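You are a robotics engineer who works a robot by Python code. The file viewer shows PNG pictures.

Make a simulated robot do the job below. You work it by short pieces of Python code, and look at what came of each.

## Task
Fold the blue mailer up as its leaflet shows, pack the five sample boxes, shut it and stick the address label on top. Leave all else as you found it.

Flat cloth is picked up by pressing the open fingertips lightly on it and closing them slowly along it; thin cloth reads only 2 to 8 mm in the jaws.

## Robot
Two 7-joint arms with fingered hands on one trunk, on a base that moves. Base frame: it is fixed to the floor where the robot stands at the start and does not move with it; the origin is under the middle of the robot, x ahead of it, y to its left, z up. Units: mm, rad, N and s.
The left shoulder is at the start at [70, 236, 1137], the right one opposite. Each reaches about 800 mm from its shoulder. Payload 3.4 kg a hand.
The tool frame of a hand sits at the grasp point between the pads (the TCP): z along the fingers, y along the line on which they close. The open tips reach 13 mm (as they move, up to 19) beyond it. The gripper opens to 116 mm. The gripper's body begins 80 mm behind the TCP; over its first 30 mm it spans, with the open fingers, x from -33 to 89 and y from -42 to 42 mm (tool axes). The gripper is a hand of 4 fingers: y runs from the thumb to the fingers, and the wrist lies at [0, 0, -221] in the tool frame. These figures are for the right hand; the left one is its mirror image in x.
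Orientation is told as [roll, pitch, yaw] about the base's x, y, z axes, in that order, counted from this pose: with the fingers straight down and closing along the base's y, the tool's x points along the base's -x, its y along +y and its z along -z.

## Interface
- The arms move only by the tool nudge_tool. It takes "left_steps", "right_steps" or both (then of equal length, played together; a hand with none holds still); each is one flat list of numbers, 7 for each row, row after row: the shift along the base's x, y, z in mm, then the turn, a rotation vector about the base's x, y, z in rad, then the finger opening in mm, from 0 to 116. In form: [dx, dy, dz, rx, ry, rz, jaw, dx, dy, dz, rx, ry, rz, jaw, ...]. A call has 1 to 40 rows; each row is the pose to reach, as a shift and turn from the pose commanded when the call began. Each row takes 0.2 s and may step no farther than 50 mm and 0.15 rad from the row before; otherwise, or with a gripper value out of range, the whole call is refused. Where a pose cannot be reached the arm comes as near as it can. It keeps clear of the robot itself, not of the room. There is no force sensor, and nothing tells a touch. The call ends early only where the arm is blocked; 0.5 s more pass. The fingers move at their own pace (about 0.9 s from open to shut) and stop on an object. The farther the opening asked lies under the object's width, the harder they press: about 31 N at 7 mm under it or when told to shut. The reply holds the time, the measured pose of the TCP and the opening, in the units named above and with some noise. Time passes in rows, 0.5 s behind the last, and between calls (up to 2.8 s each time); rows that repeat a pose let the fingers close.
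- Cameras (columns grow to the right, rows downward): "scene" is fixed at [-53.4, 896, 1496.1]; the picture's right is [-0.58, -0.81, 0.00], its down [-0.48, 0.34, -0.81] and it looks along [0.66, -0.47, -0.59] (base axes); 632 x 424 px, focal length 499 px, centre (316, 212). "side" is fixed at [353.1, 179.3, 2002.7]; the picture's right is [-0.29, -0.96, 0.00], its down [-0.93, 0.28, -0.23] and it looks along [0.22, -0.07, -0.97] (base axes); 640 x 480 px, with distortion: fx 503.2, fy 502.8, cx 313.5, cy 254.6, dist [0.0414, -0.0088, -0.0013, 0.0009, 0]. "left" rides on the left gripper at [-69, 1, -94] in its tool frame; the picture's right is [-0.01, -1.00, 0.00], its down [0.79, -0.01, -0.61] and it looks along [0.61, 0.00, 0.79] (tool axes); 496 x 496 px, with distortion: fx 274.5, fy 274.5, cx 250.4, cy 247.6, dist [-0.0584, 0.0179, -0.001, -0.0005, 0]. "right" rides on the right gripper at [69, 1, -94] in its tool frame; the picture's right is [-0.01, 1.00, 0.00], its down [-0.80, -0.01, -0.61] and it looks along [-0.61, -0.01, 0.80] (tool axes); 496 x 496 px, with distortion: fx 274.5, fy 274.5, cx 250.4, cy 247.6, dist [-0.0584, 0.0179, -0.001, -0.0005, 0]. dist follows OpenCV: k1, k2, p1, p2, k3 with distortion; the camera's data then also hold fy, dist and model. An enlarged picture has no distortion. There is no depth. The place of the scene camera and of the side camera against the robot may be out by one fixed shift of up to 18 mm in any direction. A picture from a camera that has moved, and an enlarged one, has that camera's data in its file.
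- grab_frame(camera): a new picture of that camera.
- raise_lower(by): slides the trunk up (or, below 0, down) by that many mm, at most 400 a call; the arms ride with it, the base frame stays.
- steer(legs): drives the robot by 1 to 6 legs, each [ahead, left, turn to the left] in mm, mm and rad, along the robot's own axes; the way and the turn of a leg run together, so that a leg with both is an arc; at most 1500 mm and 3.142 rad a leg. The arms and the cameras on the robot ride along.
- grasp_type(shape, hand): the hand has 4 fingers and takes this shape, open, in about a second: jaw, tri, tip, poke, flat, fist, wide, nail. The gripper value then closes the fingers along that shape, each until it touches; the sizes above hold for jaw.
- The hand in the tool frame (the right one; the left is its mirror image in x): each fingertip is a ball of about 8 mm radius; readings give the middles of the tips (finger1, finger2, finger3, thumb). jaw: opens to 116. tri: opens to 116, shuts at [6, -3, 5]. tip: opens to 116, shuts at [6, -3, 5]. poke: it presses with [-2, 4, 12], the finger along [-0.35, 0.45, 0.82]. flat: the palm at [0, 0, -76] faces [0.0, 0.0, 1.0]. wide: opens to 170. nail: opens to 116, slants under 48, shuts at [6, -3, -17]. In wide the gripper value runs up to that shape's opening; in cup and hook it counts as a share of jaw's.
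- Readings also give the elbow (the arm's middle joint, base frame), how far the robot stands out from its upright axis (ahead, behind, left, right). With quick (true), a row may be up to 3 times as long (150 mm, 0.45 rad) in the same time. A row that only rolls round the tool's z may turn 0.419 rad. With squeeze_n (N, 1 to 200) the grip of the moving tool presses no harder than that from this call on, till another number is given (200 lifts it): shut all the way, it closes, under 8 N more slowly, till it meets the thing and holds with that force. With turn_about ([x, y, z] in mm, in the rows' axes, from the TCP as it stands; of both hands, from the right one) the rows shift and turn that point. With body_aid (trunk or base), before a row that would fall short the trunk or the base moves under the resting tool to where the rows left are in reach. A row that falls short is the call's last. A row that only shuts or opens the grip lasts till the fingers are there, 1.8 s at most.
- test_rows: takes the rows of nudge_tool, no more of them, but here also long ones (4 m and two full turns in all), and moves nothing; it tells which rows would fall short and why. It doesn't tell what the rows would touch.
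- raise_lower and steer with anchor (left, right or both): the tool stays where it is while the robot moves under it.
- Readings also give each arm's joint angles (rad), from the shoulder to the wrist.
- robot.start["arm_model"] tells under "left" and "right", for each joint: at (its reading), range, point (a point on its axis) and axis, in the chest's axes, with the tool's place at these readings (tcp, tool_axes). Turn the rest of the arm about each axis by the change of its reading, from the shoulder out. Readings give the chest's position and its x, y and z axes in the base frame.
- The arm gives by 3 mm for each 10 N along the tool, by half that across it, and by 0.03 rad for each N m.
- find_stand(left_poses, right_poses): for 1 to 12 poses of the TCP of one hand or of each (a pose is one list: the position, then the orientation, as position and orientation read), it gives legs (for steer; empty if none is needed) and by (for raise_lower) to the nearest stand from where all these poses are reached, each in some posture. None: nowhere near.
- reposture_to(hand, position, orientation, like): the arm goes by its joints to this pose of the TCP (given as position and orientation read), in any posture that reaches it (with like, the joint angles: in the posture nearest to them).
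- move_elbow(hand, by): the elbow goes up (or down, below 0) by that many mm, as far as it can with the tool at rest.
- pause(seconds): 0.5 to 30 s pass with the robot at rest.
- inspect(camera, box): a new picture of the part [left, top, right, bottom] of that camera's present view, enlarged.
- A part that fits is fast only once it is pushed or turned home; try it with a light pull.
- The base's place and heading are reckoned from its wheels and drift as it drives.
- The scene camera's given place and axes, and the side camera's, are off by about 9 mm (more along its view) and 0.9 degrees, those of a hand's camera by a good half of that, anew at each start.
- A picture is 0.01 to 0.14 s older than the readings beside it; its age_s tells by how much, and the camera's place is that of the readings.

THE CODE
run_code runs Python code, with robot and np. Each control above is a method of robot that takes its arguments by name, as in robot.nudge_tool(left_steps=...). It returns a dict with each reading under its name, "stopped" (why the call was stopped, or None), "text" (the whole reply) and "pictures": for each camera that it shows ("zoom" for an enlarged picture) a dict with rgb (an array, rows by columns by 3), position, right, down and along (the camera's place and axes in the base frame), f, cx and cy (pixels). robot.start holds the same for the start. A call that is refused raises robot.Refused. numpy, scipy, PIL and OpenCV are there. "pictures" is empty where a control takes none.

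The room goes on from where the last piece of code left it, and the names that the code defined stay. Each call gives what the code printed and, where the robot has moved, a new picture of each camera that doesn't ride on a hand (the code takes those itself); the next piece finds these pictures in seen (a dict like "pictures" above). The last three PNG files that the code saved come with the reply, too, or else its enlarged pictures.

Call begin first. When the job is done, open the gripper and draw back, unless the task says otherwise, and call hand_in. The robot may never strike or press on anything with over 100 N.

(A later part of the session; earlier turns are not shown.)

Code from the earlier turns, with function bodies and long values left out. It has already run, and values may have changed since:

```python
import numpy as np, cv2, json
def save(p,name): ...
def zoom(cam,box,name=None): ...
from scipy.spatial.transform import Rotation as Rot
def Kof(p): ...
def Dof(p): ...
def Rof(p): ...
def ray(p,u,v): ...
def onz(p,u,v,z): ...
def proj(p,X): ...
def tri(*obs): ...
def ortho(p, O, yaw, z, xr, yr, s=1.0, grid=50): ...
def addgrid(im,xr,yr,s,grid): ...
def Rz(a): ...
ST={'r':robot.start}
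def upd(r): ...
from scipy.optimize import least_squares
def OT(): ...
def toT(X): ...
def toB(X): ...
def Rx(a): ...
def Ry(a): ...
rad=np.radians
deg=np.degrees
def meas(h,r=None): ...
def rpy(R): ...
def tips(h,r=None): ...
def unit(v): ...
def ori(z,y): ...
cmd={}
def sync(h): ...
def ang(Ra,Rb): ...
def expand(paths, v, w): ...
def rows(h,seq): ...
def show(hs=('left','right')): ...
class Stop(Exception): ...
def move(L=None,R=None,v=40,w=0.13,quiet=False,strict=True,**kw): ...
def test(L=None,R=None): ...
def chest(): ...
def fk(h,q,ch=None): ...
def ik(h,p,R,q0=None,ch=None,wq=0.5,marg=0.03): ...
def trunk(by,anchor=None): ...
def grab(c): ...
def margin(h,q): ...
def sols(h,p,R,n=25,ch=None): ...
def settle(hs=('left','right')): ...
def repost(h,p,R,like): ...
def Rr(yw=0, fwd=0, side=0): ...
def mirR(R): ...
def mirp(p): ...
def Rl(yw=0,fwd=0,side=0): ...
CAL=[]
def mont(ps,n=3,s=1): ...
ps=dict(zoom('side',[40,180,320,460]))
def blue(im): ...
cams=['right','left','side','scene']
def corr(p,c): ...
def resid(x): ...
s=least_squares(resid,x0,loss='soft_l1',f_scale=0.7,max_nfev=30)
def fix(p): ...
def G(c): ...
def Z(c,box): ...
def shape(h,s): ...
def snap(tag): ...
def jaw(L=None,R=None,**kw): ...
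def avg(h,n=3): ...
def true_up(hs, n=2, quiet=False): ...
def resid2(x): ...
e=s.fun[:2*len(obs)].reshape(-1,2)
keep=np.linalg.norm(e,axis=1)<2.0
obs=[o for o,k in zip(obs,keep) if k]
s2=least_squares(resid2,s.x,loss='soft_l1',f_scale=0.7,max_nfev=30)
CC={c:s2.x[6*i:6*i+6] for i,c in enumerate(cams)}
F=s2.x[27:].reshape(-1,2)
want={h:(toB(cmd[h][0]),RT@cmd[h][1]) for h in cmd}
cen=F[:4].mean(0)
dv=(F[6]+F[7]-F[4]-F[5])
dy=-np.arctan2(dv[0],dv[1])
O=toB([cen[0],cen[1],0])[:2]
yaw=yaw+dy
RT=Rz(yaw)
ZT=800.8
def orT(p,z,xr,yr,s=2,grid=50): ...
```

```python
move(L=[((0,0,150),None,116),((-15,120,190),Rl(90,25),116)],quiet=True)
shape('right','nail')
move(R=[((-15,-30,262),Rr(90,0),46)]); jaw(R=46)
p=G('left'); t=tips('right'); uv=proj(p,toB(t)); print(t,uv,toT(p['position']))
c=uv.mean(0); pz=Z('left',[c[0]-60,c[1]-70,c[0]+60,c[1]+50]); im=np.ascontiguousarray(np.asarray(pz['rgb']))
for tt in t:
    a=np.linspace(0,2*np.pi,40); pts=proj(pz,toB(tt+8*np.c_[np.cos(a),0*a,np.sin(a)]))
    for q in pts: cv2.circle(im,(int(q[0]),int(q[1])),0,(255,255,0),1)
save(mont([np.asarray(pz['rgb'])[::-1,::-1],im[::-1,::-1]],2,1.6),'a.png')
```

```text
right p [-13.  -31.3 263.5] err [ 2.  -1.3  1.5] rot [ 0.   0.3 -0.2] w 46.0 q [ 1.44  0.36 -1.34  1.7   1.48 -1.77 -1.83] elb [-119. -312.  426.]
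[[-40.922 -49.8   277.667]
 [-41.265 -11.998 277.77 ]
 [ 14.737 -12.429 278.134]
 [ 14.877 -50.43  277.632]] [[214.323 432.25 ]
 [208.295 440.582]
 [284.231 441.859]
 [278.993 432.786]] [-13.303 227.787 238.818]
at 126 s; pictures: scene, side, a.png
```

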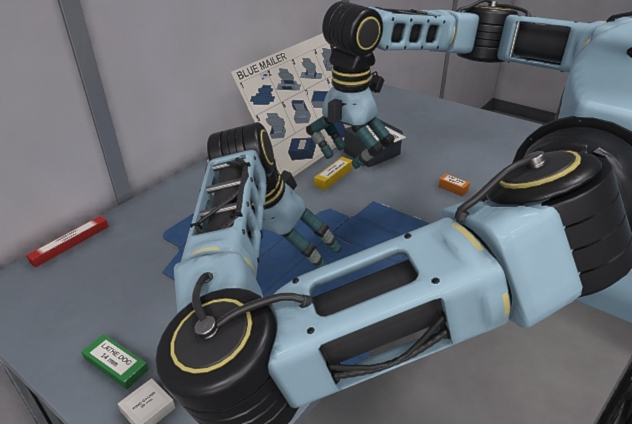

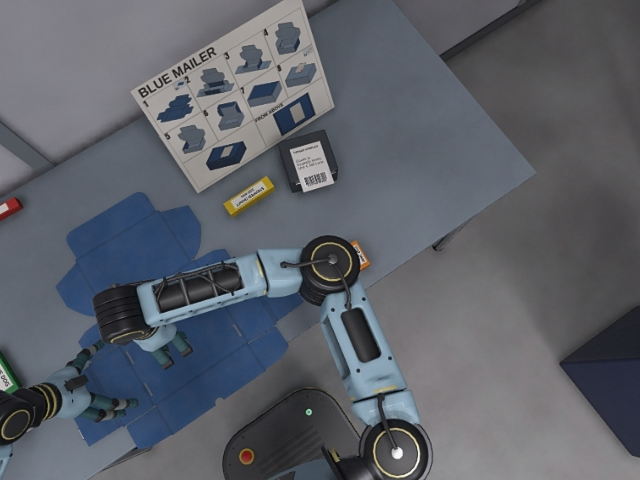

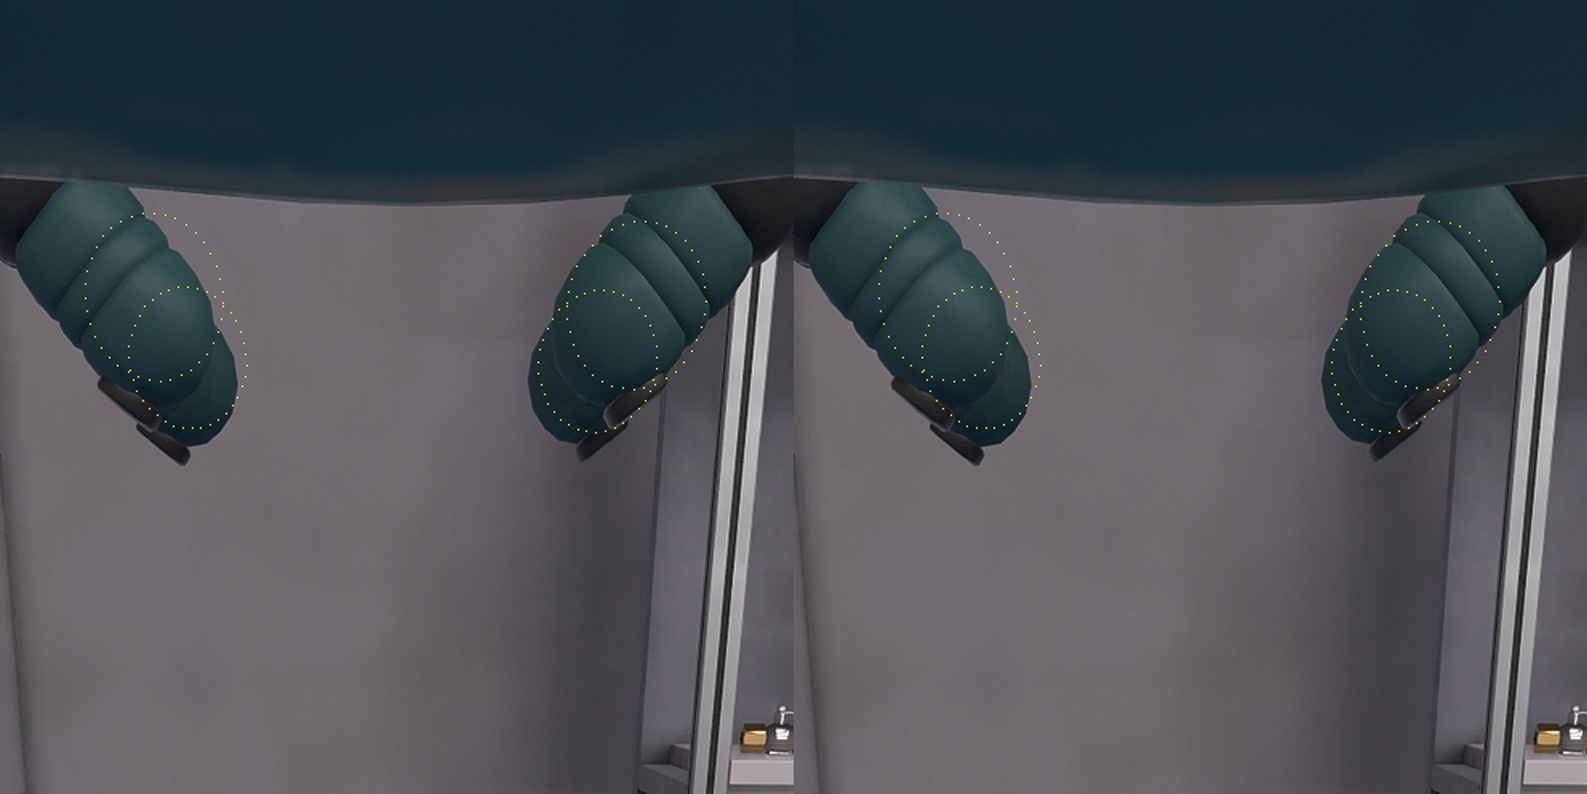

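```python
ZB=1.0
PAN={'base':(None,None,None,[(-81,-125),(-81,125),(81.5,125),(81.5,-125)]),
 'F':('base',(-81,0),(0,1),[(-81,-122),(-81,122),(-158,122),(-158,10),(-149,5),(-149,-5),(-158,-10),(-158,-122)]),
 'B':('base',(81.5,0),(0,-1),[(81.5,-122),(81.5,122),(158.5,122),(158.5,-122)]),
 'L':('B',(158.5,0),(0,-1),[(158.5,-114),(158.5,114),(316.5,114),(316.5,-114)]),
 'T':('L',(316.5,0),(0,-1),[(316.5,-109),(316.5,109),(368,109),(382,103),(388.5,89),(388.5,-89),(382,-103),(368,-109)])}
for n,sg in (('l',1),('r',-1)):
    m=lambda P:[(x,y*sg) for x,y in P]
    PAN['EF'+n]=('F',(0,122*sg),(sg,0),m([(-84,122),(-84,199),(-141,199),(-153,173),(-156,122)]))
    PAN['EB'+n]=('B',(0,122*sg),(sg,0),m([(84.5,122),(84.5,199),(141,199),(153,173),(156.5,122)]))
    PAN['D'+n]=('L',(0,114*sg),(sg,0),m([(161,114),(163,126),(176,146),(200,166),(228,182),(287,182),(310,114)]))
    PAN['S'+n]=('base',(0,125*sg),(sg,0),m([(-82,125),(-82,203.5),(82,203.5),(82,125)]))
    PAN['R'+n]=('S'+n,(0,203.5*sg),(sg,0),m([(-78,203.5),(-78,209.5),(78,209.5),(78,203.5)]))
    PAN['I'+n]=('R'+n,(0,209.5*sg),(sg,0),m([(-78,209.5),(-75,285),(-56,285),(-56,288.5),(-29,288.5),(-29,285),(29,285),(29,288.5),(56,288.5),(56,285),(75,285),(78,209.5)]))
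BX={k:0. for k in PAN if k!='base'}; BX.update(x=0.,y=0.,yaw=0.)
def ptf(k,b=None):
    b=b or BX
    if k=='base': return Rz(rad(b['yaw'])),np.array([b['x'],b['y'],ZB+b.get('z',0)])
    par,pt,ax,_=PAN[k]; Rp,tp=ptf(par,b); P=np.array([*pt,0.]); Ri=Rot.from_rotvec(np.array([*ax,0.])*rad(b[k])).as_matrix()
    return Rp@Ri,tp+Rp@(P-Ri@P)
def pp(k,x,y,n=0,b=None):
    R,t=ptf(k,b); return R@np.array([x,y,n],float)+t
def wire(p,b=None,only=None,col=(255,255,0),im=None,sc=1):
    im=np.ascontiguousarray(np.asarray(p['rgb'])).copy() if im is None else im
    if sc!=1: im=cv2.resize(im,None,fx=sc,fy=sc,interpolation=cv2.INTER_CUBIC)
    for k in (only or PAN):
        P=np.array([pp(k,x,y,0,b) for x,y in PAN[k][3]]); P=np.vstack([P,P[:1]])
        for a,c in zip(P[:-1],P[1:]):
            n=max(2,int(np.linalg.norm(a-c)/4)); Q=toB(a+(c-a)*np.linspace(0,1,n)[:,None]); cz=(Q-p['position'])@Rof(p).T
            ok=(cz[:,2]>15)&(np.hypot(cz[:,0],cz[:,1])<1.5*cz[:,2])
            if ok.any():
                for u in (proj(p,Q[ok])+0.5)*sc-0.5:
                    if 0<=u[0]<im.shape[1]-1 and 0<=u[1]<im.shape[0]-1: im[int(round(u[1])),int(round(u[0]))]=col
    return im
def ZA(c,ctr,half):
    # enlarged picture of camera c round a table-frame point
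    p=G(c); u=proj(p,toB(ctr))[0]; h=half*p['f']/np.linalg.norm(toB(ctr)-p['position']); H,W=np.asarray(p['rgb']).shape[:2]; hw=h*W/H
    cx=np.clip(u[0],min(hw,W/2),max(W-hw,W/2)); cy=np.clip(u[1],min(h,H/2),max(H-h,H/2))
    return Z(c,[max(0,cx-hw),max(0,cy-h),min(W,cx+hw),min(H,cy+h)])
def qchk(h,seq):
    q=np.array(ST['r'][h+'_joint angles'])
    for p,R in seq:
        q,e=ik(h,np.array(p,float),R,q); print(h,np.round(p),'e',round(e,1),q.round(2),'elb',fk(h,q)[2][3].round(0))
RF=Ry(rad(-40))@Rr(90)
qchk('right',[((-150,-50,150),Rr(90)),((-190,-50,60),RF),((-190,-50,0),RF),((-120,-50,0),RF),((-30,-50,70),RF)])
qchk('left',[((25,70,100),Rl(90)),((25,70,12),Rl(90))])
```

```text
right [-150  -50  150] e 0.0 [ 1.2   0.52 -1.54  2.21  1.21 -1.63 -1.48] elb [-148. -355.  363.]
right [-190  -50   60] e 0.0 [ 1.02  0.27 -2.2   2.26  0.11 -1.86 -0.93] elb [-160. -292.  298.]
right [-190  -50    0] e 0.0 [ 0.95  0.24 -2.28  2.07  0.03 -1.72 -0.88] elb [-173. -286.  280.]
right [-120  -50    0] e 0.0 [ 1.06  0.3  -2.21  1.99  0.12 -1.54 -0.97] elb [-157. -301.  307.]
right [-30 -50  70] e 0.0 [ 1.28  0.4  -2.05  2.03  0.34 -1.42 -1.16] elb [-136. -326.  364.]
left [ 25  70 100] e 0.0 [ 1.16  0.46 -1.45  1.54  1.2  -1.5  -2.06] elb [-140.  325.  353.]
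left [25 70 12] e 0.0 [ 1.04  0.38 -1.52  1.35  1.11 -1.32 -2.12] elb [-149.  305.  320.]
at 126 s; pictures: none, as the robot has not moved
```

```python
def at(tp,target,R): return np.array(target,float)-R@np.array(tp,float)
NF=np.array([0,27,-13.7])   # middle of the two finger tips, nail shape at 46
move(R=[((-120,-170,230),Rr(90),46),((-170,-110,150),RF,46)],quiet=True)
move(L=[((25,70,100),Rl(90),50),((25,70,30),None,None)],quiet=True,squeeze_n=3); true_up('left')
move(L=[((25,70,16),None,None),((25,70,12.5),None,None)],v=5); print(tips('left'))
move(R=[(at(NF,(-182,-50,50),RF),RF,46)],quiet=True); true_up('right')
move(R=[(at(NF,(-182,-50,-12),RF),RF,46),(at(NF,(-149,-50,-12),RF),RF,46)],v=15); print(tips('right'))
save(mont([wire(G('left')),wire(G('right'))],2,1.5),'a.png')
```

```text
left p [26.5 70.8 29.2] err [ 1.5  0.8 -0.8] rot [ 0.1  0.3 -0.1] w 49.2 q [ 1.04  0.4  -1.48  1.4   1.11 -1.38 -2.12] elb [-153.  310.  320.]
left p [27.7 70.9 16.1] err [2.7 0.9 3.6] rot [ 0.1 -0.  -0.1] w 49.1 q [ 1.02  0.38 -1.48  1.35  1.1  -1.35 -2.13] elb [-151.  306.  319.]
[[-5.462 89.892 11.819]
 [-5.404 52.494 10.382]
 [60.395 51.818 11.481]
 [60.838 89.617 11.619]]
right p [-149.1  -50.5   56.7] err [ 3.4 -0.5 -0.2] rot [-0.1  0.1 -0.2] w 46.0 q [ 0.92  0.41 -2.02  2.22  0.02 -1.75 -1.16] elb [-185. -330.  281.]
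right p [-117.8  -52.2   -4.6] err [ 1.7 -2.2  0.5] rot [-0.1  0.2 -0.2] w 46.0 q [ 0.88  0.4  -2.04  1.98 -0.01 -1.54 -1.14] elb [-192. -326.  274.]
[[-148.276  -70.605  -11.677]
 [-148.606  -32.804  -11.996]
 [-106.044  -33.064   24.404]
 [-105.612  -71.066   24.288]]
at 139 s; pictures: scene, side, a.png
```

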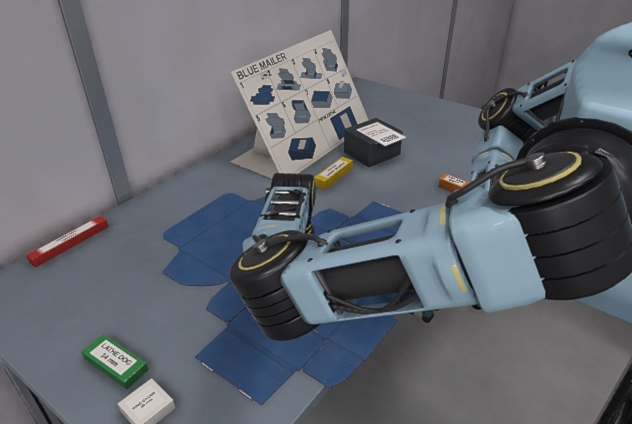

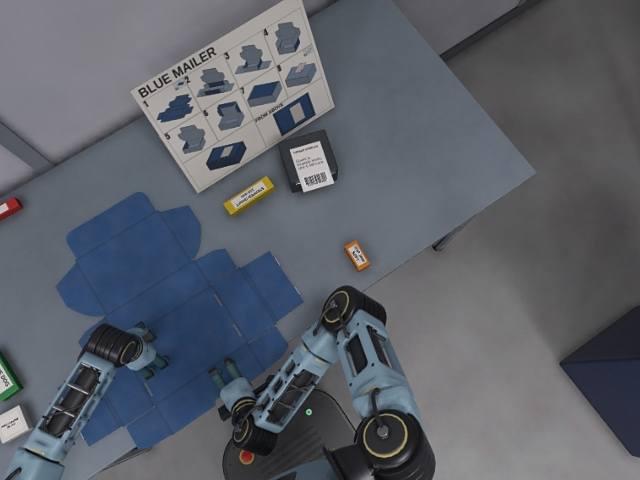

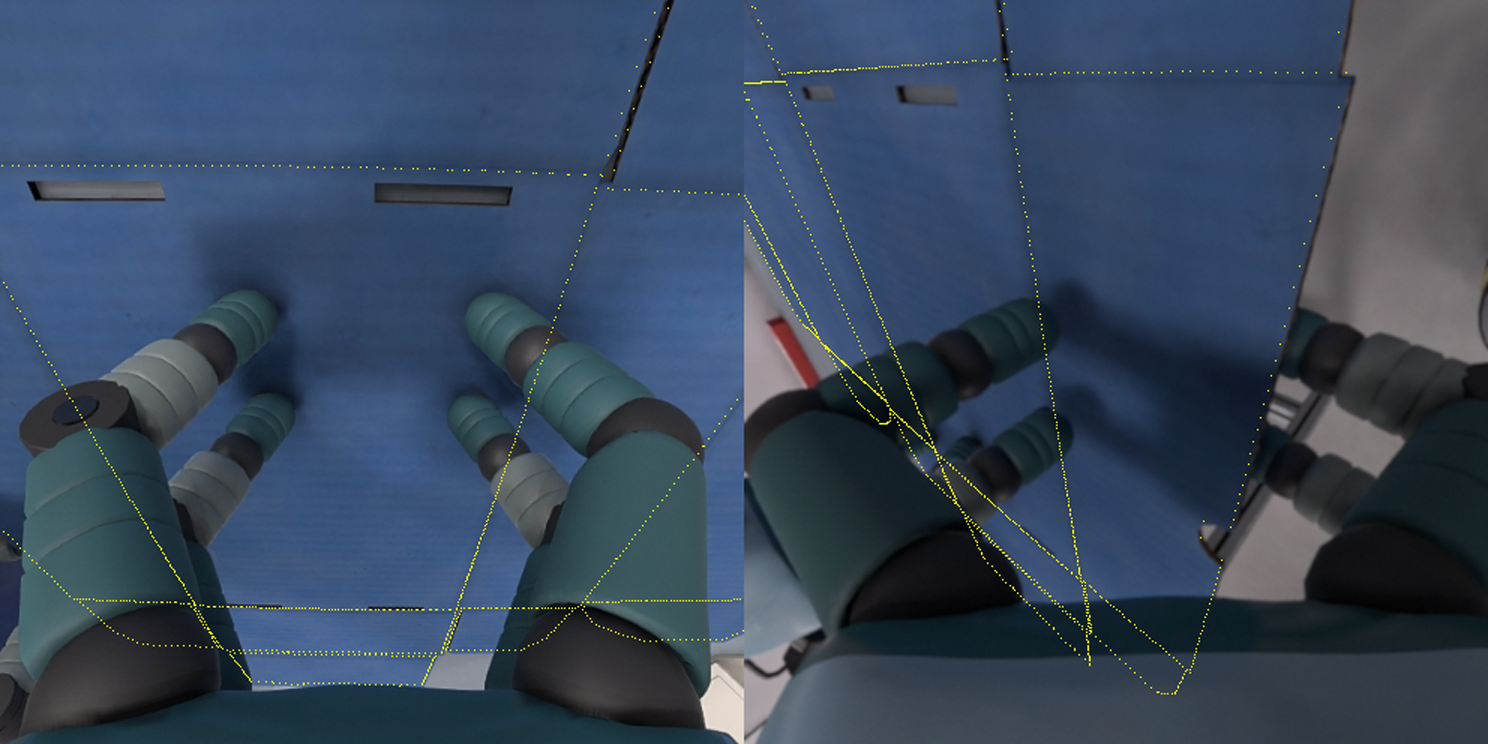

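```python
def fw(th,rho=66,off=9,y=-50):
    t=rad(th); return np.array([-81-rho*np.cos(t)-off*np.sin(t),y,1+rho*np.sin(t)-off*np.cos(t)])
move(R=[(at(NF,fw(t),RF),RF,46) for t in range(0,46,5)]); print(tips('right'))
BX['F']=45
a=[wire(G('left')),wire(G('right')),wire(ZA('side',(0,0,0),230))]
move(R=[(at(NF,fw(t),RF),RF,46) for t in range(40,4,-5)])
upd(robot.pause(seconds=1))
a+=[wire(G('left')),wire(G('right')),wire(ZA('side',(0,0,0),230))]
save(mont(a,3),'a.png')
```

```text
right p [-103.   -52.5   47.2] err [ 1.5 -2.5 -1. ] rot [-0.  -0.1 -0.1] w 46.0 q [ 0.96  0.45 -1.97  2.12  0.08 -1.61 -1.22] elb [-179. -337.  294.]
[[-134.38   -71.611   40.3  ]
 [-133.783  -33.113   39.688]
 [ -91.403  -33.403   76.3  ]
 [ -90.933  -71.404   76.111]]
right p [-116.   -51.1    5.4] err [ 2.  -1.1  0.8] rot [ 0.1  0.1 -0.1] w 45.9 q [ 0.9   0.41 -2.04  2.01  0.01 -1.55 -1.15] elb [-185. -328.  283.]
at 145 s; pictures: scene, side, a.png
```

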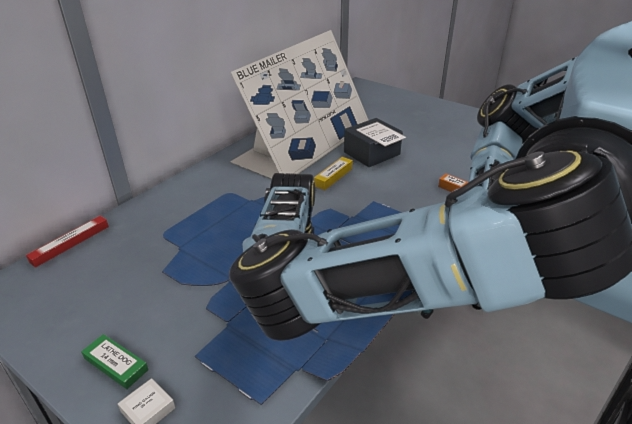

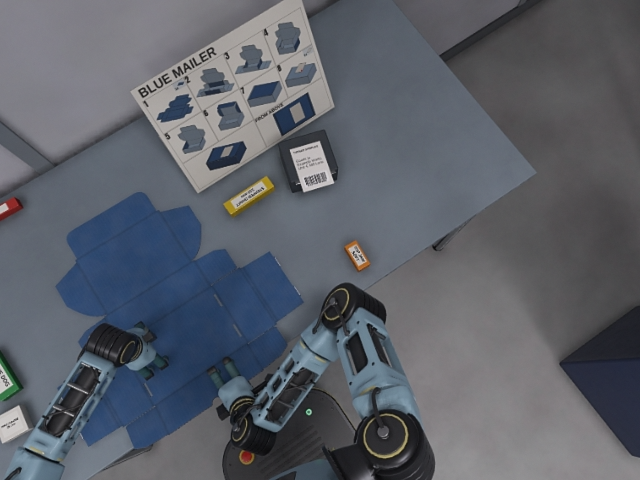

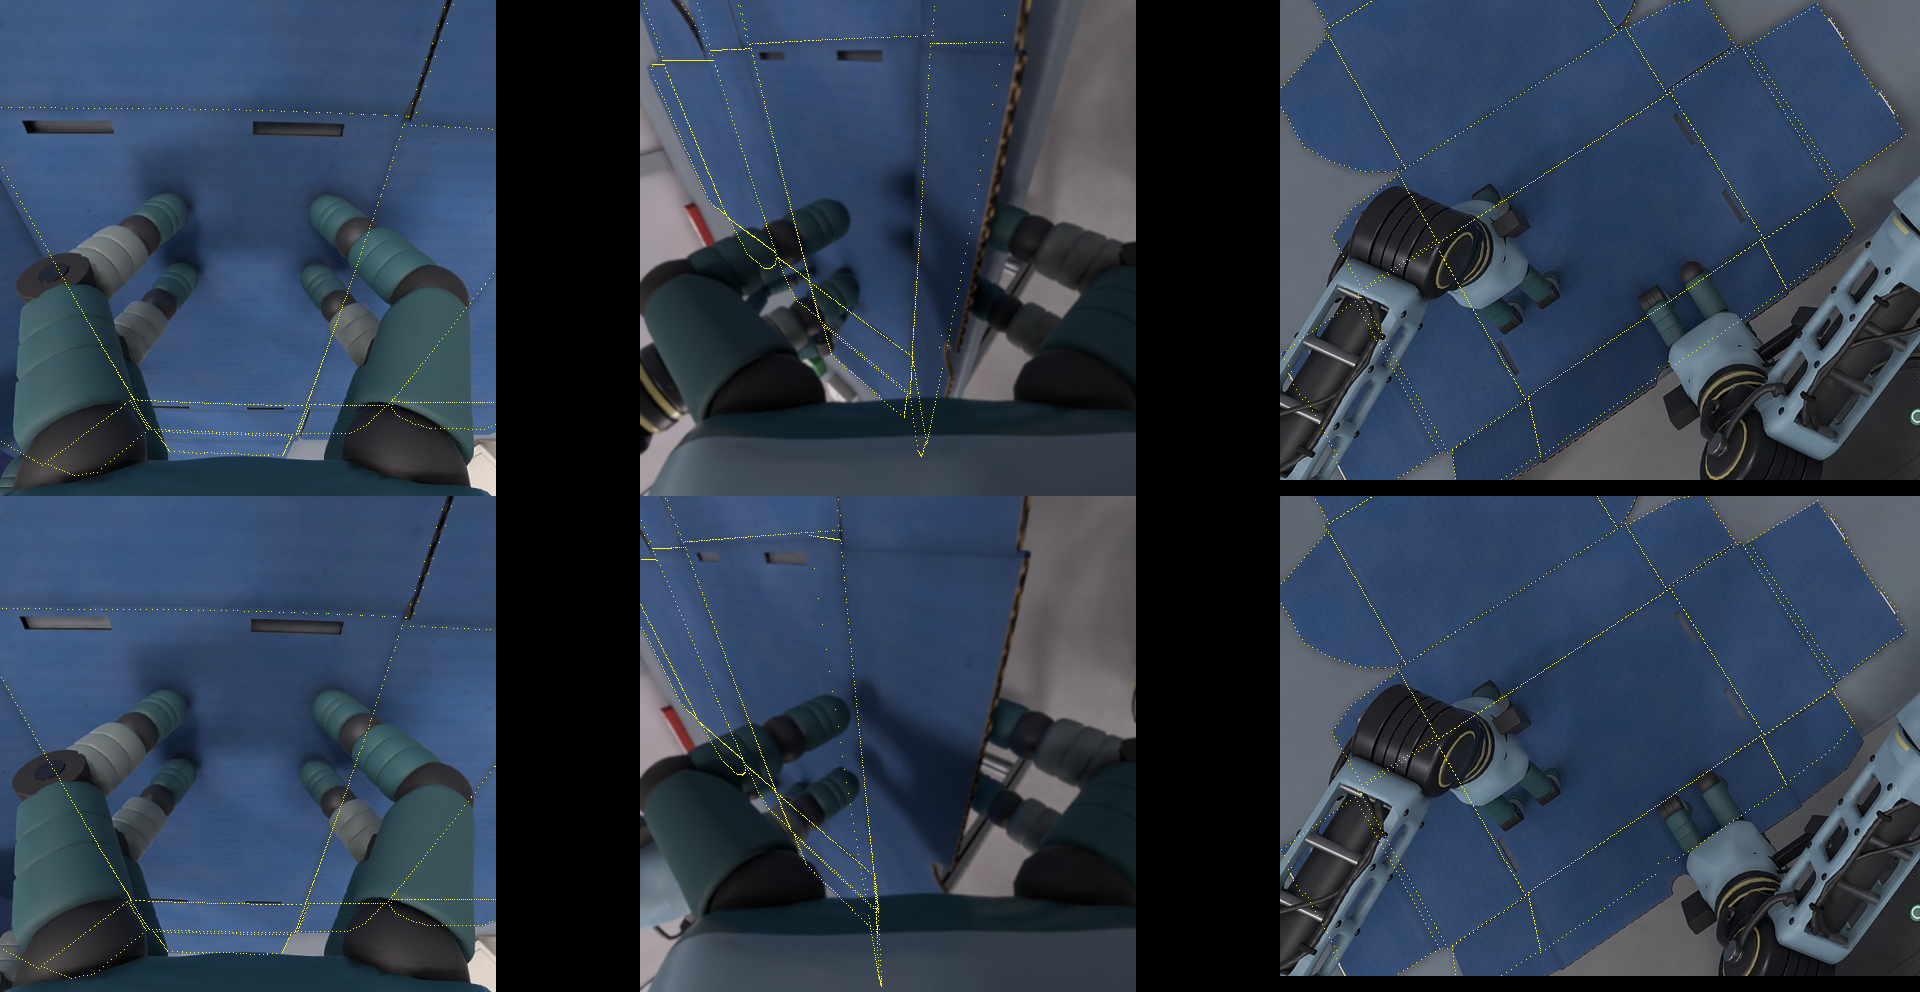

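```python
def fitb(keys,obs,b=None,apply=True):
    b=dict(b or BX)
    def f(x):
        bb=dict(b); bb.update(zip(keys,x)); out=[]
        for p,(k,X,Y),uv in obs:
            P=toB(pp(k,X,Y,0,bb)); out+=list((proj(p,P)[0]-np.array(uv))*np.linalg.norm(P-p['position'])/p['f'])
        return np.r_[out,0.002*(x-np.array([b[k] for k in keys]))]
    s=least_squares(f,np.array([b[k] for k in keys],float)); res=dict(zip(keys,[round(float(a),1) for a in s.x])); print(res,'resid mm',s.fun[:2*len(obs)].round(1))
    if apply: BX.update(res)
    return res
move(R=[(at(NF,fw(t,64),RF),RF,46) for t in range(10,98,6)]); print(tips('right'))
BX['F']=94
a=[wire(G('right'))]
move(R=[(at(NF,fw(t,64),RF),RF,46) for t in range(88,4,-6)])
upd(robot.pause(seconds=1))
p1=G('right'); upd(robot.pause(seconds=10)); p2=G('right')
a+=[p1,p2]
save(mont(a,3),'a.png')
```

```text
right p [-55.5 -51.4  74.4] err [ 0.6 -1.4  2.1] rot [-0.2  0.   0.1] w 45.9 q [ 1.06  0.48 -1.88  2.1   0.2  -1.54 -1.31] elb [-167. -344.  318.]
[[-85.28  -71.49   67.564]
 [-86.325 -32.193  66.892]
 [-43.871 -32.205 103.419]
 [-43.249 -70.204 103.343]]
right p [-115.6  -50.5   11.1] err [ 0.5 -0.5  1. ] rot [-0.1  0.1 -0. ] w 46.0 q [ 0.9   0.41 -2.02  2.02  0.01 -1.57 -1.17] elb [-187. -328.  281.]
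at 164 s; pictures: scene, side, a.png
```

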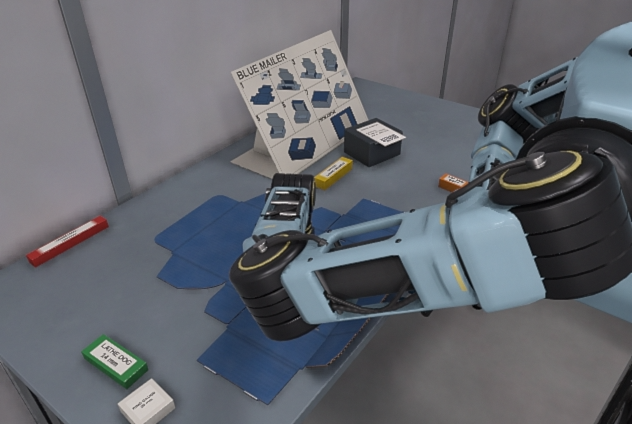

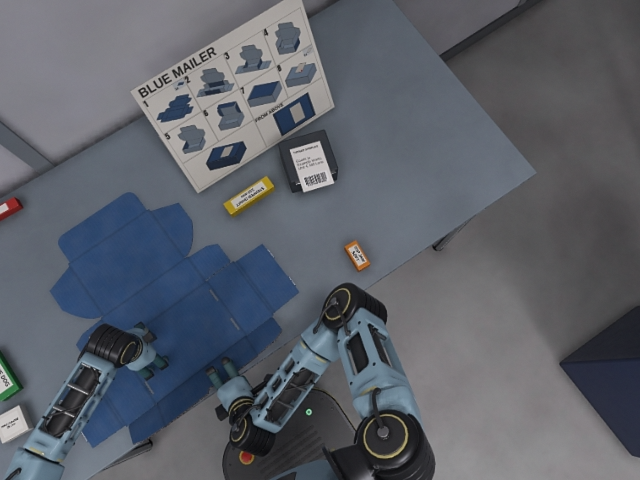

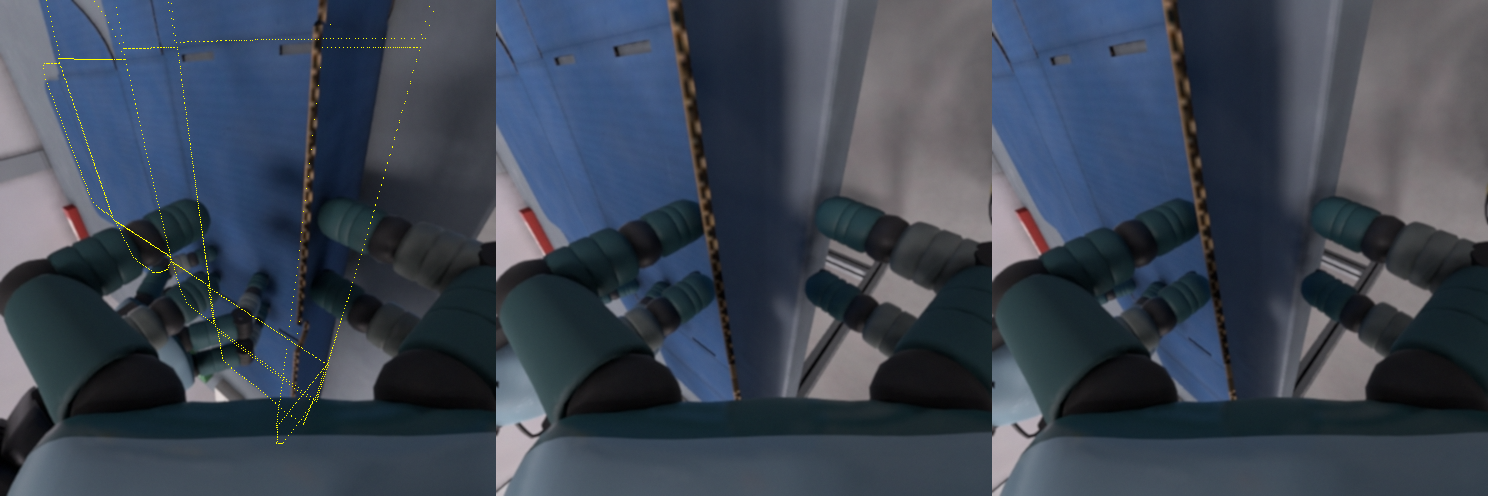

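```python
move(R=[(at(NF,fw(28,68),RF),RF,46)]); show()
pa=ZA('side',(60,0,0),300); pb=G('right'); pcn=ZA('scene',(0,0,0),260); pl=G('left')
save(cv2.resize(np.asarray(pa['rgb']),None,fx=2,fy=2,interpolation=cv2.INTER_CUBIC),'a.png'); save(mont([pb,pl],2,1.5),'b.png')
```

```text
right p [-114.8  -51.6   32.3] err [ 1.  -1.6  0.5] rot [-0.1  0.1 -0. ] w 45.2 q [ 0.94  0.43 -2.01  2.1   0.04 -1.61 -1.18] elb [-179. -332.  290.]
left p [26.5 70.9 15.9] err [1.5 0.9 3.4] rot [-0.   0.2  0.3] w 50.1 q [ 1.02  0.38 -1.48  1.35  1.1  -1.35 -2.13] elb [-153.  307.  318.]
right p [-114.8  -51.6   32.3] err [ 1.  -1.6  0.5] rot [-0.1  0.1 -0. ] w 45.2 q [ 0.94  0.43 -2.01  2.1   0.04 -1.61 -1.18] elb [-179. -332.  290.]
at 165 s; pictures: scene, side, a.png, b.png
```

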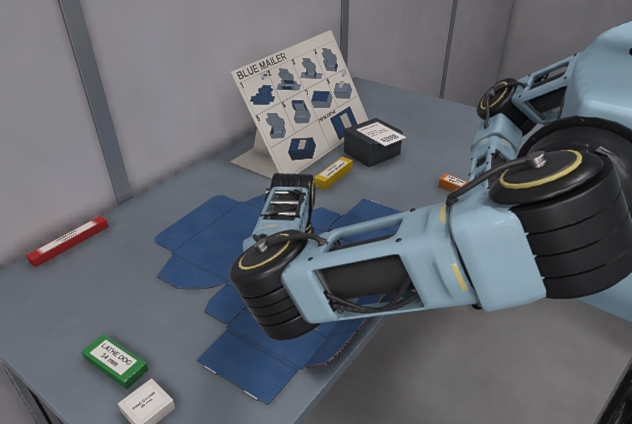

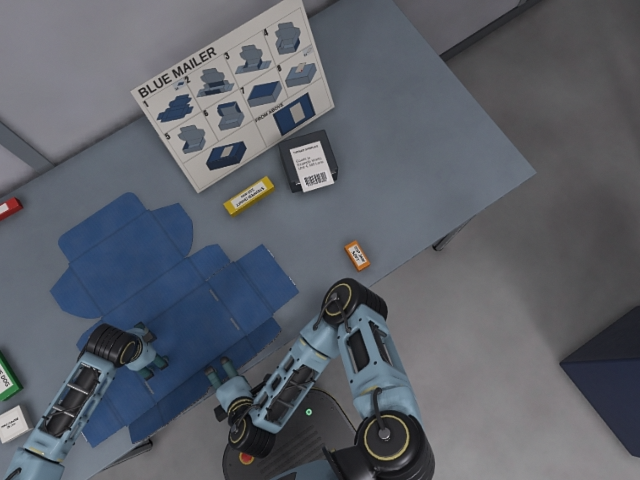

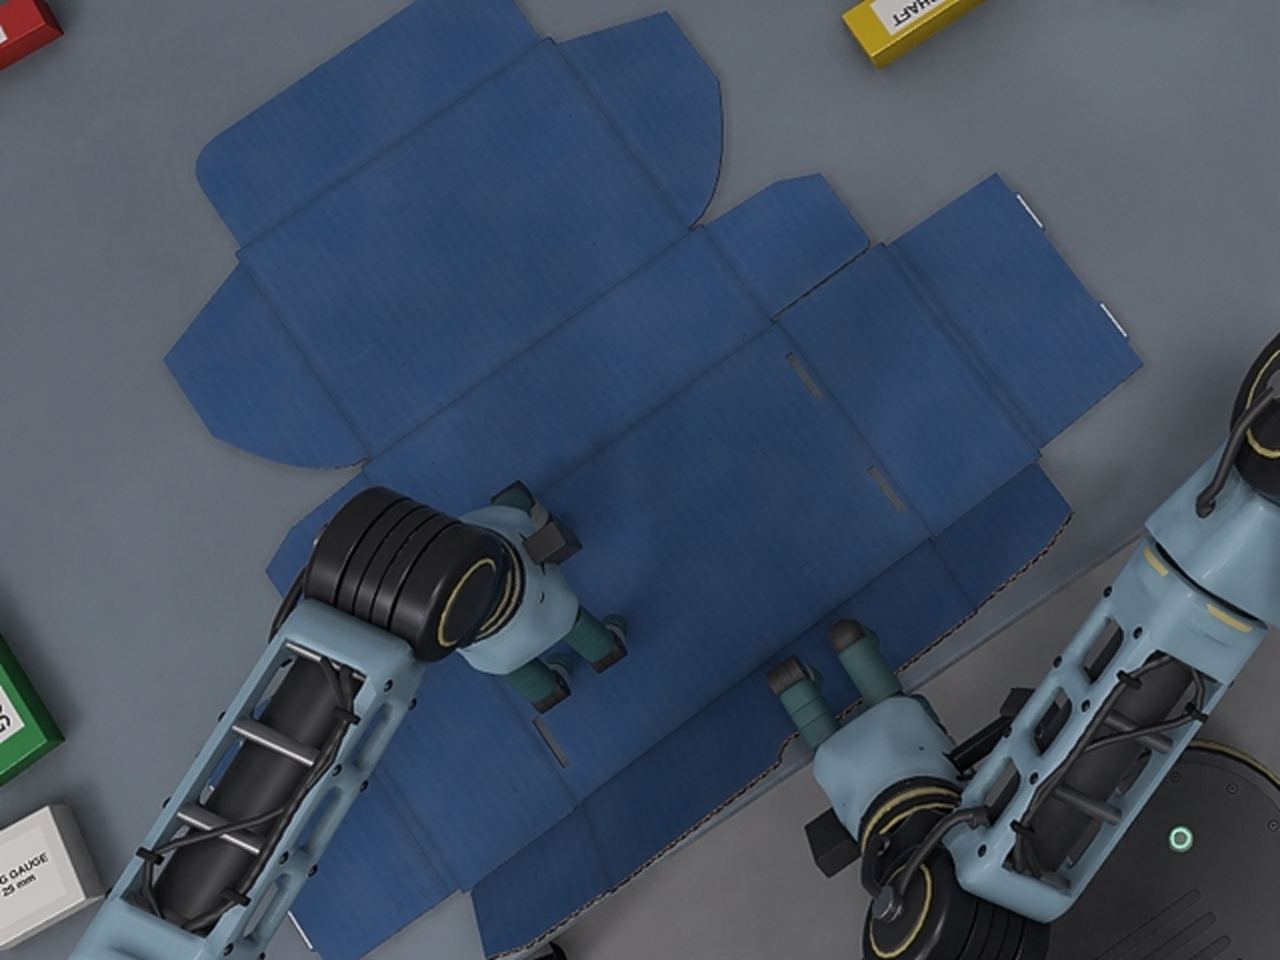

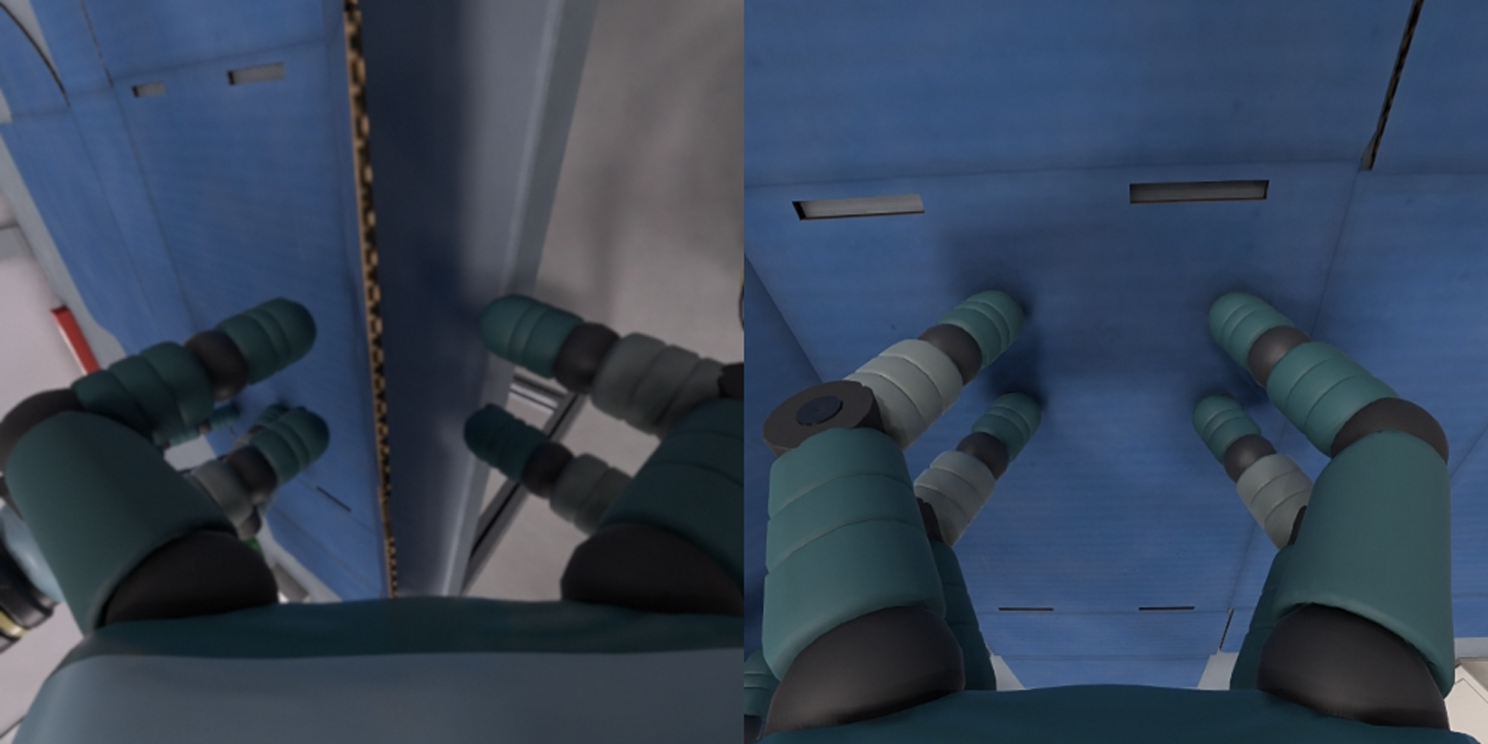

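```python
def h2(u,v,s=2): return ((u+0.5)/s-0.5,(v+0.5)/s-0.5)
fitb(['x','y','yaw','F'],[(pa,('Ir',75,-285),h2(996,174)),(pa,('Ir',-75,-285),h2(1142,364)),(pa,('Dl',287,182),h2(165,359)),(pa,('Dr',287,-182),h2(667,12)),(pa,('EFr',-141,-199),h2(1073,514)),(pa,('F',-149,0),h2(785,741))])
save(mont([wire(pb),wire(pl),wire(pcn)],3),'a.png')
```

```text
{'x': 8.5, 'y': 1.1, 'yaw': 3.1, 'F': 43.9} resid mm [ 0.4  0.7  0.4  1.6 -1.6 -0.6 -0.5 -0.2 -0.6 -0.6  2.  -0.9]
at 165 s; pictures: a.png
```

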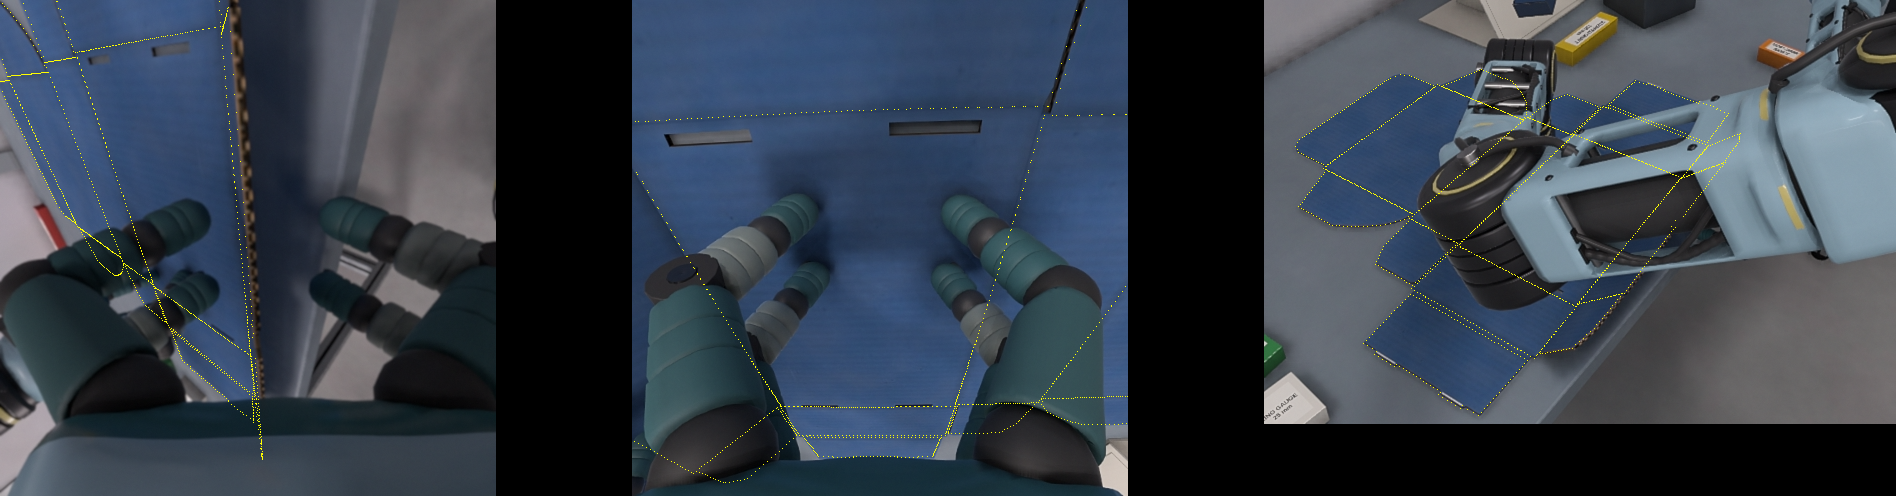

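```python
def tipyz(j,sh='jaw'):
    if sh=='nail':
        return np.interp(j,[0,25,46,48,116],[5,20.8,27.3,30,66]),np.interp(j,[0,25,46,48,60,116],[-18.5,-17,-13.7,-13,5,5])
    return (max(5.,j/2+8) if j>0 else 5.),4.7
def handpts(h,j,sh='jaw'):
    yt,zt=tipyz(j,sh); b=np.array([31,-93.]); t=np.array([yt,zt]); d=np.linalg.norm(t-b); L1,L2=53.5,54.5
    a=(L1**2-L2**2+d*d)/(2*d); hh=np.sqrt(max(L1**2-a*a,0)); u=(t-b)/d; k=b+a*u+hh*np.array([u[1],-u[0]])
    P=[]
    for sx in (-19,19):
        for sy in (-1,1):
            nm='F' if sy>0 else 'T'
            P.append((sx,sy*t[0],t[1],8,'tip'+nm))
            for f in (.2,.4,.6,.8,1): q=t+(k-t)*f; P.append((sx,sy*q[0],q[1],8.5 if f<1 else 10,'dist'+nm))
            for f in (.25,.5,.75,1): q=k+(b-k)*f; P.append((sx,sy*q[0],q[1],11,'prox'+nm))
    for x in (-16,16):
        for y in (-30,0,30):
            for z in (-113,-135): P.append((x,y,z,18,'palm'))
    P+=[(0,0,-160,36,'neck'),(0,0,-185,34,'neck'),(0,0,-221,58,'wrist')]
    m=1 if h=='right' else -1
    P+=[(72*m,0,-102,19,'cam'),(62*m,0,-125,14,'cam'),(48*m,0,-145,13,'cam')]
    return np.array([p[:4] for p in P],float),[p[4] for p in P]
def body(h,p,R,j,sh='jaw',q=None):
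    P,nm=handpts(h,j,sh); W=np.c_[p+P[:,:3]@R.T,P[:,3]]
    if q is not None:
        pts=fk(h,q)[2]; w,e,s=pts[5],pts[3],pts[1]
        A=[np.r_[w+(e-w)*f,48] for f in np.linspace(.15,.85,6)]+[np.r_[e,65]]+[np.r_[e+(s-e)*f,52] for f in (.25,.5,.75)]
        W=np.vstack([W,A]); nm=nm+['fore']*6+['elbow']+['upper']*3
    return W,nm
def polydist(k,X,b=None):
    R,t=ptf(k,b); Lc=(X-t)@R; poly=np.array(PAN[k][3],np.float32)
    d=np.array([max(0,-cv2.pointPolygonTest(poly,(float(x),float(y)),True)) for x,y in Lc[:,:2]])
    return np.hypot(d,Lc[:,2])-0.9
def clear(W,nm,b=None,lim=8,other=None,extra=()):
    out={}
    def add(key,d):
        if d<lim: out[key]=round(min(out.get(key,1e9),float(d)),0)
    for k in PAN:
        d=polydist(k,W[:,:3],b)-W[:,3]
        for i in np.where(d<lim)[0]: add(nm[i]+'-'+k,d[i])
    for i in np.where((W[:,2]-W[:,3]<lim)&(W[:,0]+W[:,3]>-133))[0]: add(nm[i]+'-table',W[i,2]-W[i,3])
    if other is not None:
        V,n2=other; dd=np.linalg.norm(W[:,None,:3]-V[None,:,:3],axis=2)-W[:,3:4]-V[None,:,3]
        for i,k in zip(*np.where(dd<lim+12)): out[nm[i]+'-other '+n2[k]]=round(min(out.get(nm[i]+'-other '+n2[k],1e9),float(dd[i,k])),0)
    return out
def plan(steps,lim=8,shL='jaw',shR='jaw',every=1,ch=None):
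    # steps: list of (Lpose or None, Rpose or None, box changes); poses are (p,R,jaw)
    q={h:np.array(ST['r'][h+'_joint angles']) for h in cmd}; cur={h:list(cmd[h]) for h in cmd}; b=dict(BX); sh={'left':shL,'right':shR}
    for n,(L,Rg,db) in enumerate(steps):
        b.update(db or {}); Bd={}; es={}
        for h,ps_ in (('left',L),('right',Rg)):
            if ps_ is not None:
                cur[h]=[cur[h][i] if ps_[i] is None else ps_[i] for i in range(3)]; cur[h][0]=np.array(cur[h][0],float)
                q[h],es[h]=ik(h,cur[h][0],cur[h][1],q[h],ch=ch)
            Bd[h]=body(h,*cur[h],sh[h],q[h])
        if n%every==0 or n==len(steps)-1:
            for h in cmd:
                c=clear(*Bd[h],b,lim,other=Bd['right'] if h=='left' else None)
                if h in es or c: print(n,h[0],('e%.0f m%.2f'%(es[h],margin(h,q[h])),q[h].round(1).tolist()) if h in es else '',c)
def bx(p,R=None,b=None):
    # box frame -> table frame
    b=b or BX; Q=Rz(rad(b['yaw'])); pt=Q@np.array(p,float)+[b['x'],b['y'],0]
    return pt if R is None else (pt,Q@R)
def BP(p,R,j): a,Rb=bx(p,R); return (a,Rb,j)
HL=BP((48,15,11),Rl(90),20)
st=[(HL,None,{})]
RP=Rr(0,50); UP=np.array([-19,0,4.7])
for t in (44,60,80,100,115,130): st.append((None,BP(at(UP,fw(t,62,y=0),RP),RP,40),{'F':t}))
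plan(st)
```

```text
0 l ('e0 m0.53', [1.0, 0.1, -1.5, 1.0, 1.1, -1.3, -2.2]) {'tipT-base': -4.0, 'distT-base': 5.0, 'tipF-base': -4.0, 'distF-base': 5.0, 'tipT-B': 7.0, 'tipT-table': -2.0, 'distT-table': 7.0, 'tipF-table': -2.0, 'distF-table': 7.0}
0 r  {'tipF-table': 0.0}
1 l  {'tipT-base': -4.0, 'distT-base': 5.0, 'tipF-base': -4.0, 'distF-base': 5.0, 'tipT-B': 7.0, 'tipT-table': -2.0, 'distT-table': 7.0, 'tipF-table': -2.0, 'distF-table': 7.0}
1 r ('e0 m0.39', [0.5, 0.4, -1.8, 2.0, -0.5, -1.6, 0.1]) {'tipT-F': 0.0, 'distT-F': 0.0, 'tipF-F': 0.0, 'distF-F': 0.0}
2 l  {'tipT-base': -4.0, 'distT-base': 5.0, 'tipF-base': -4.0, 'distF-base': 5.0, 'tipT-B': 7.0, 'tipT-table': -2.0, 'distT-table': 7.0, 'tipF-table': -2.0, 'distF-table': 7.0}
2 r ('e0 m0.38', [0.5, 0.4, -1.7, 2.0, -0.4, -1.6, 0.1]) {'tipT-F': 0.0, 'distT-F': 3.0, 'tipF-F': 0.0, 'distF-F': 3.0}
3 l  {'tipT-base': -4.0, 'distT-base': 5.0, 'tipF-base': -4.0, 'distF-base': 5.0, 'tipT-B': 7.0, 'tipT-table': -2.0, 'distT-table': 7.0, 'tipF-table': -2.0, 'distF-table': 7.0}
3 r ('e0 m0.40', [0.5, 0.4, -1.7, 2.0, -0.4, -1.6, 0.1]) {'tipT-F': 0.0, 'distT-F': 6.0, 'tipF-F': 0.0, 'distF-F': 6.0}
4 l  {'tipT-base': -4.0, 'distT-base': 5.0, 'tipF-base': -4.0, 'distF-base': 5.0, 'tipT-B': 7.0, 'tipT-table': -2.0, 'distT-table': 7.0, 'tipF-table': -2.0, 'distF-table': 7.0}
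4 r ('e0 m0.43', [0.6, 0.4, -1.7, 2.0, -0.3, -1.6, 0.0]) {'tipT-F': 0.0, 'tipF-F': 0.0}
5 l  {'tipT-base': -4.0, 'distT-base': 5.0, 'tipF-base': -4.0, 'distF-base': 5.0, 'tipT-B': 7.0, 'tipT-table': -2.0, 'distT-table': 7.0, 'tipF-table': -2.0, 'distF-table': 7.0}
5 r ('e0 m0.47', [0.6, 0.4, -1.6, 1.9, -0.3, -1.5, 0.0]) {'tipT-F': 0.0, 'tipF-F': 0.0}
6 l  {'tipT-base': -4.0, 'distT-base': 5.0, 'tipF-base': -4.0, 'distF-base': 5.0, 'tipT-B': 7.0, 'tipT-table': -2.0, 'distT-table': 7.0, 'tipF-table': -2.0, 'distF-table': 7.0}
6 r ('e0 m0.52', [0.6, 0.4, -1.6, 1.9, -0.3, -1.5, 0.0]) {'tipT-F': 0.0, 'tipF-F': 0.0}
at 165 s; pictures: none, as the robot has not moved
```

```python
move(R=[(cmd['right'][0]+[-40,0,45],None,None),(cmd['right'][0]+[-60,-10,90],None,None)],quiet=True)
shape('right','jaw')
move(L=[(cmd['left'][0]+[0,0,25],None,None),BP((48,15,35),Rl(90),20)],quiet=True); true_up('left',1)
move(L=[BP((48,15,18),Rl(90),20),BP((48,15,11.5),Rl(90),20)],v=6)
move(R=[BP(at(UP,(-190,0,90),RP),RP,40),BP(at(UP,(-160,0,45),RP),RP,40)],quiet=True); true_up('right',1)
move(R=[BP(at(UP,fw(t,62,y=0),RP),RP,40) for t in list(range(40,126,5))]); print(tips('right'))
BX['F']=125
a=[wire(G('left')),wire(G('right')),wire(ZA('side',(0,0,0),230))]
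move(R=[BP(at(UP,fw(t,62,y=0),RP),RP,40) for t in list(range(120,54,-5))],quiet=True)
BX['F']=85
pa=ZA('side',(0,0,0),230); pl=G('left'); pb=G('right')
a+=[wire(pl),wire(pb),wire(pa)]
save(mont(a,3),'a.png')
```

```text
left p [56.1 19.7 34.7] err [ 0.4  1.  -0.3] rot [0.2 0.2 0.4] w 17.9 q [ 1.08  0.17 -1.45  1.1   1.12 -1.39 -2.13] elb [-138.  247.  328.]
left p [56.9 19.1 16.6] err [1.3 0.4 5.1] rot [ 0.2 -0.   0.3] w 18.7 q [ 1.05  0.13 -1.46  1.02  1.1  -1.34 -2.16] elb [-142.  238.  320.]
right p [-167.1   -9.7   33. ] err [-0.  -1.3 -0.5] rot [-0.2  0.1  0.1] w 39.4 q [ 0.43  0.37 -1.81  2.01 -0.53 -1.68  0.12] elb [-281. -317.  206.]
right p [-63.   -1.8  45.8] err [-3.   0.8  0.4] rot [-0.1  0.   0.3] w 38.9 q [ 0.58  0.36 -1.63  1.91 -0.32 -1.51  0.01] elb [-240. -315.  229.]
[[-72.825  25.539  27.949]
 [-49.128  26.979  56.981]
 [-44.841 -29.365  57.562]
 [-69.627 -30.67   27.868]]
at 184 s; pictures: scene, side, a.png
```

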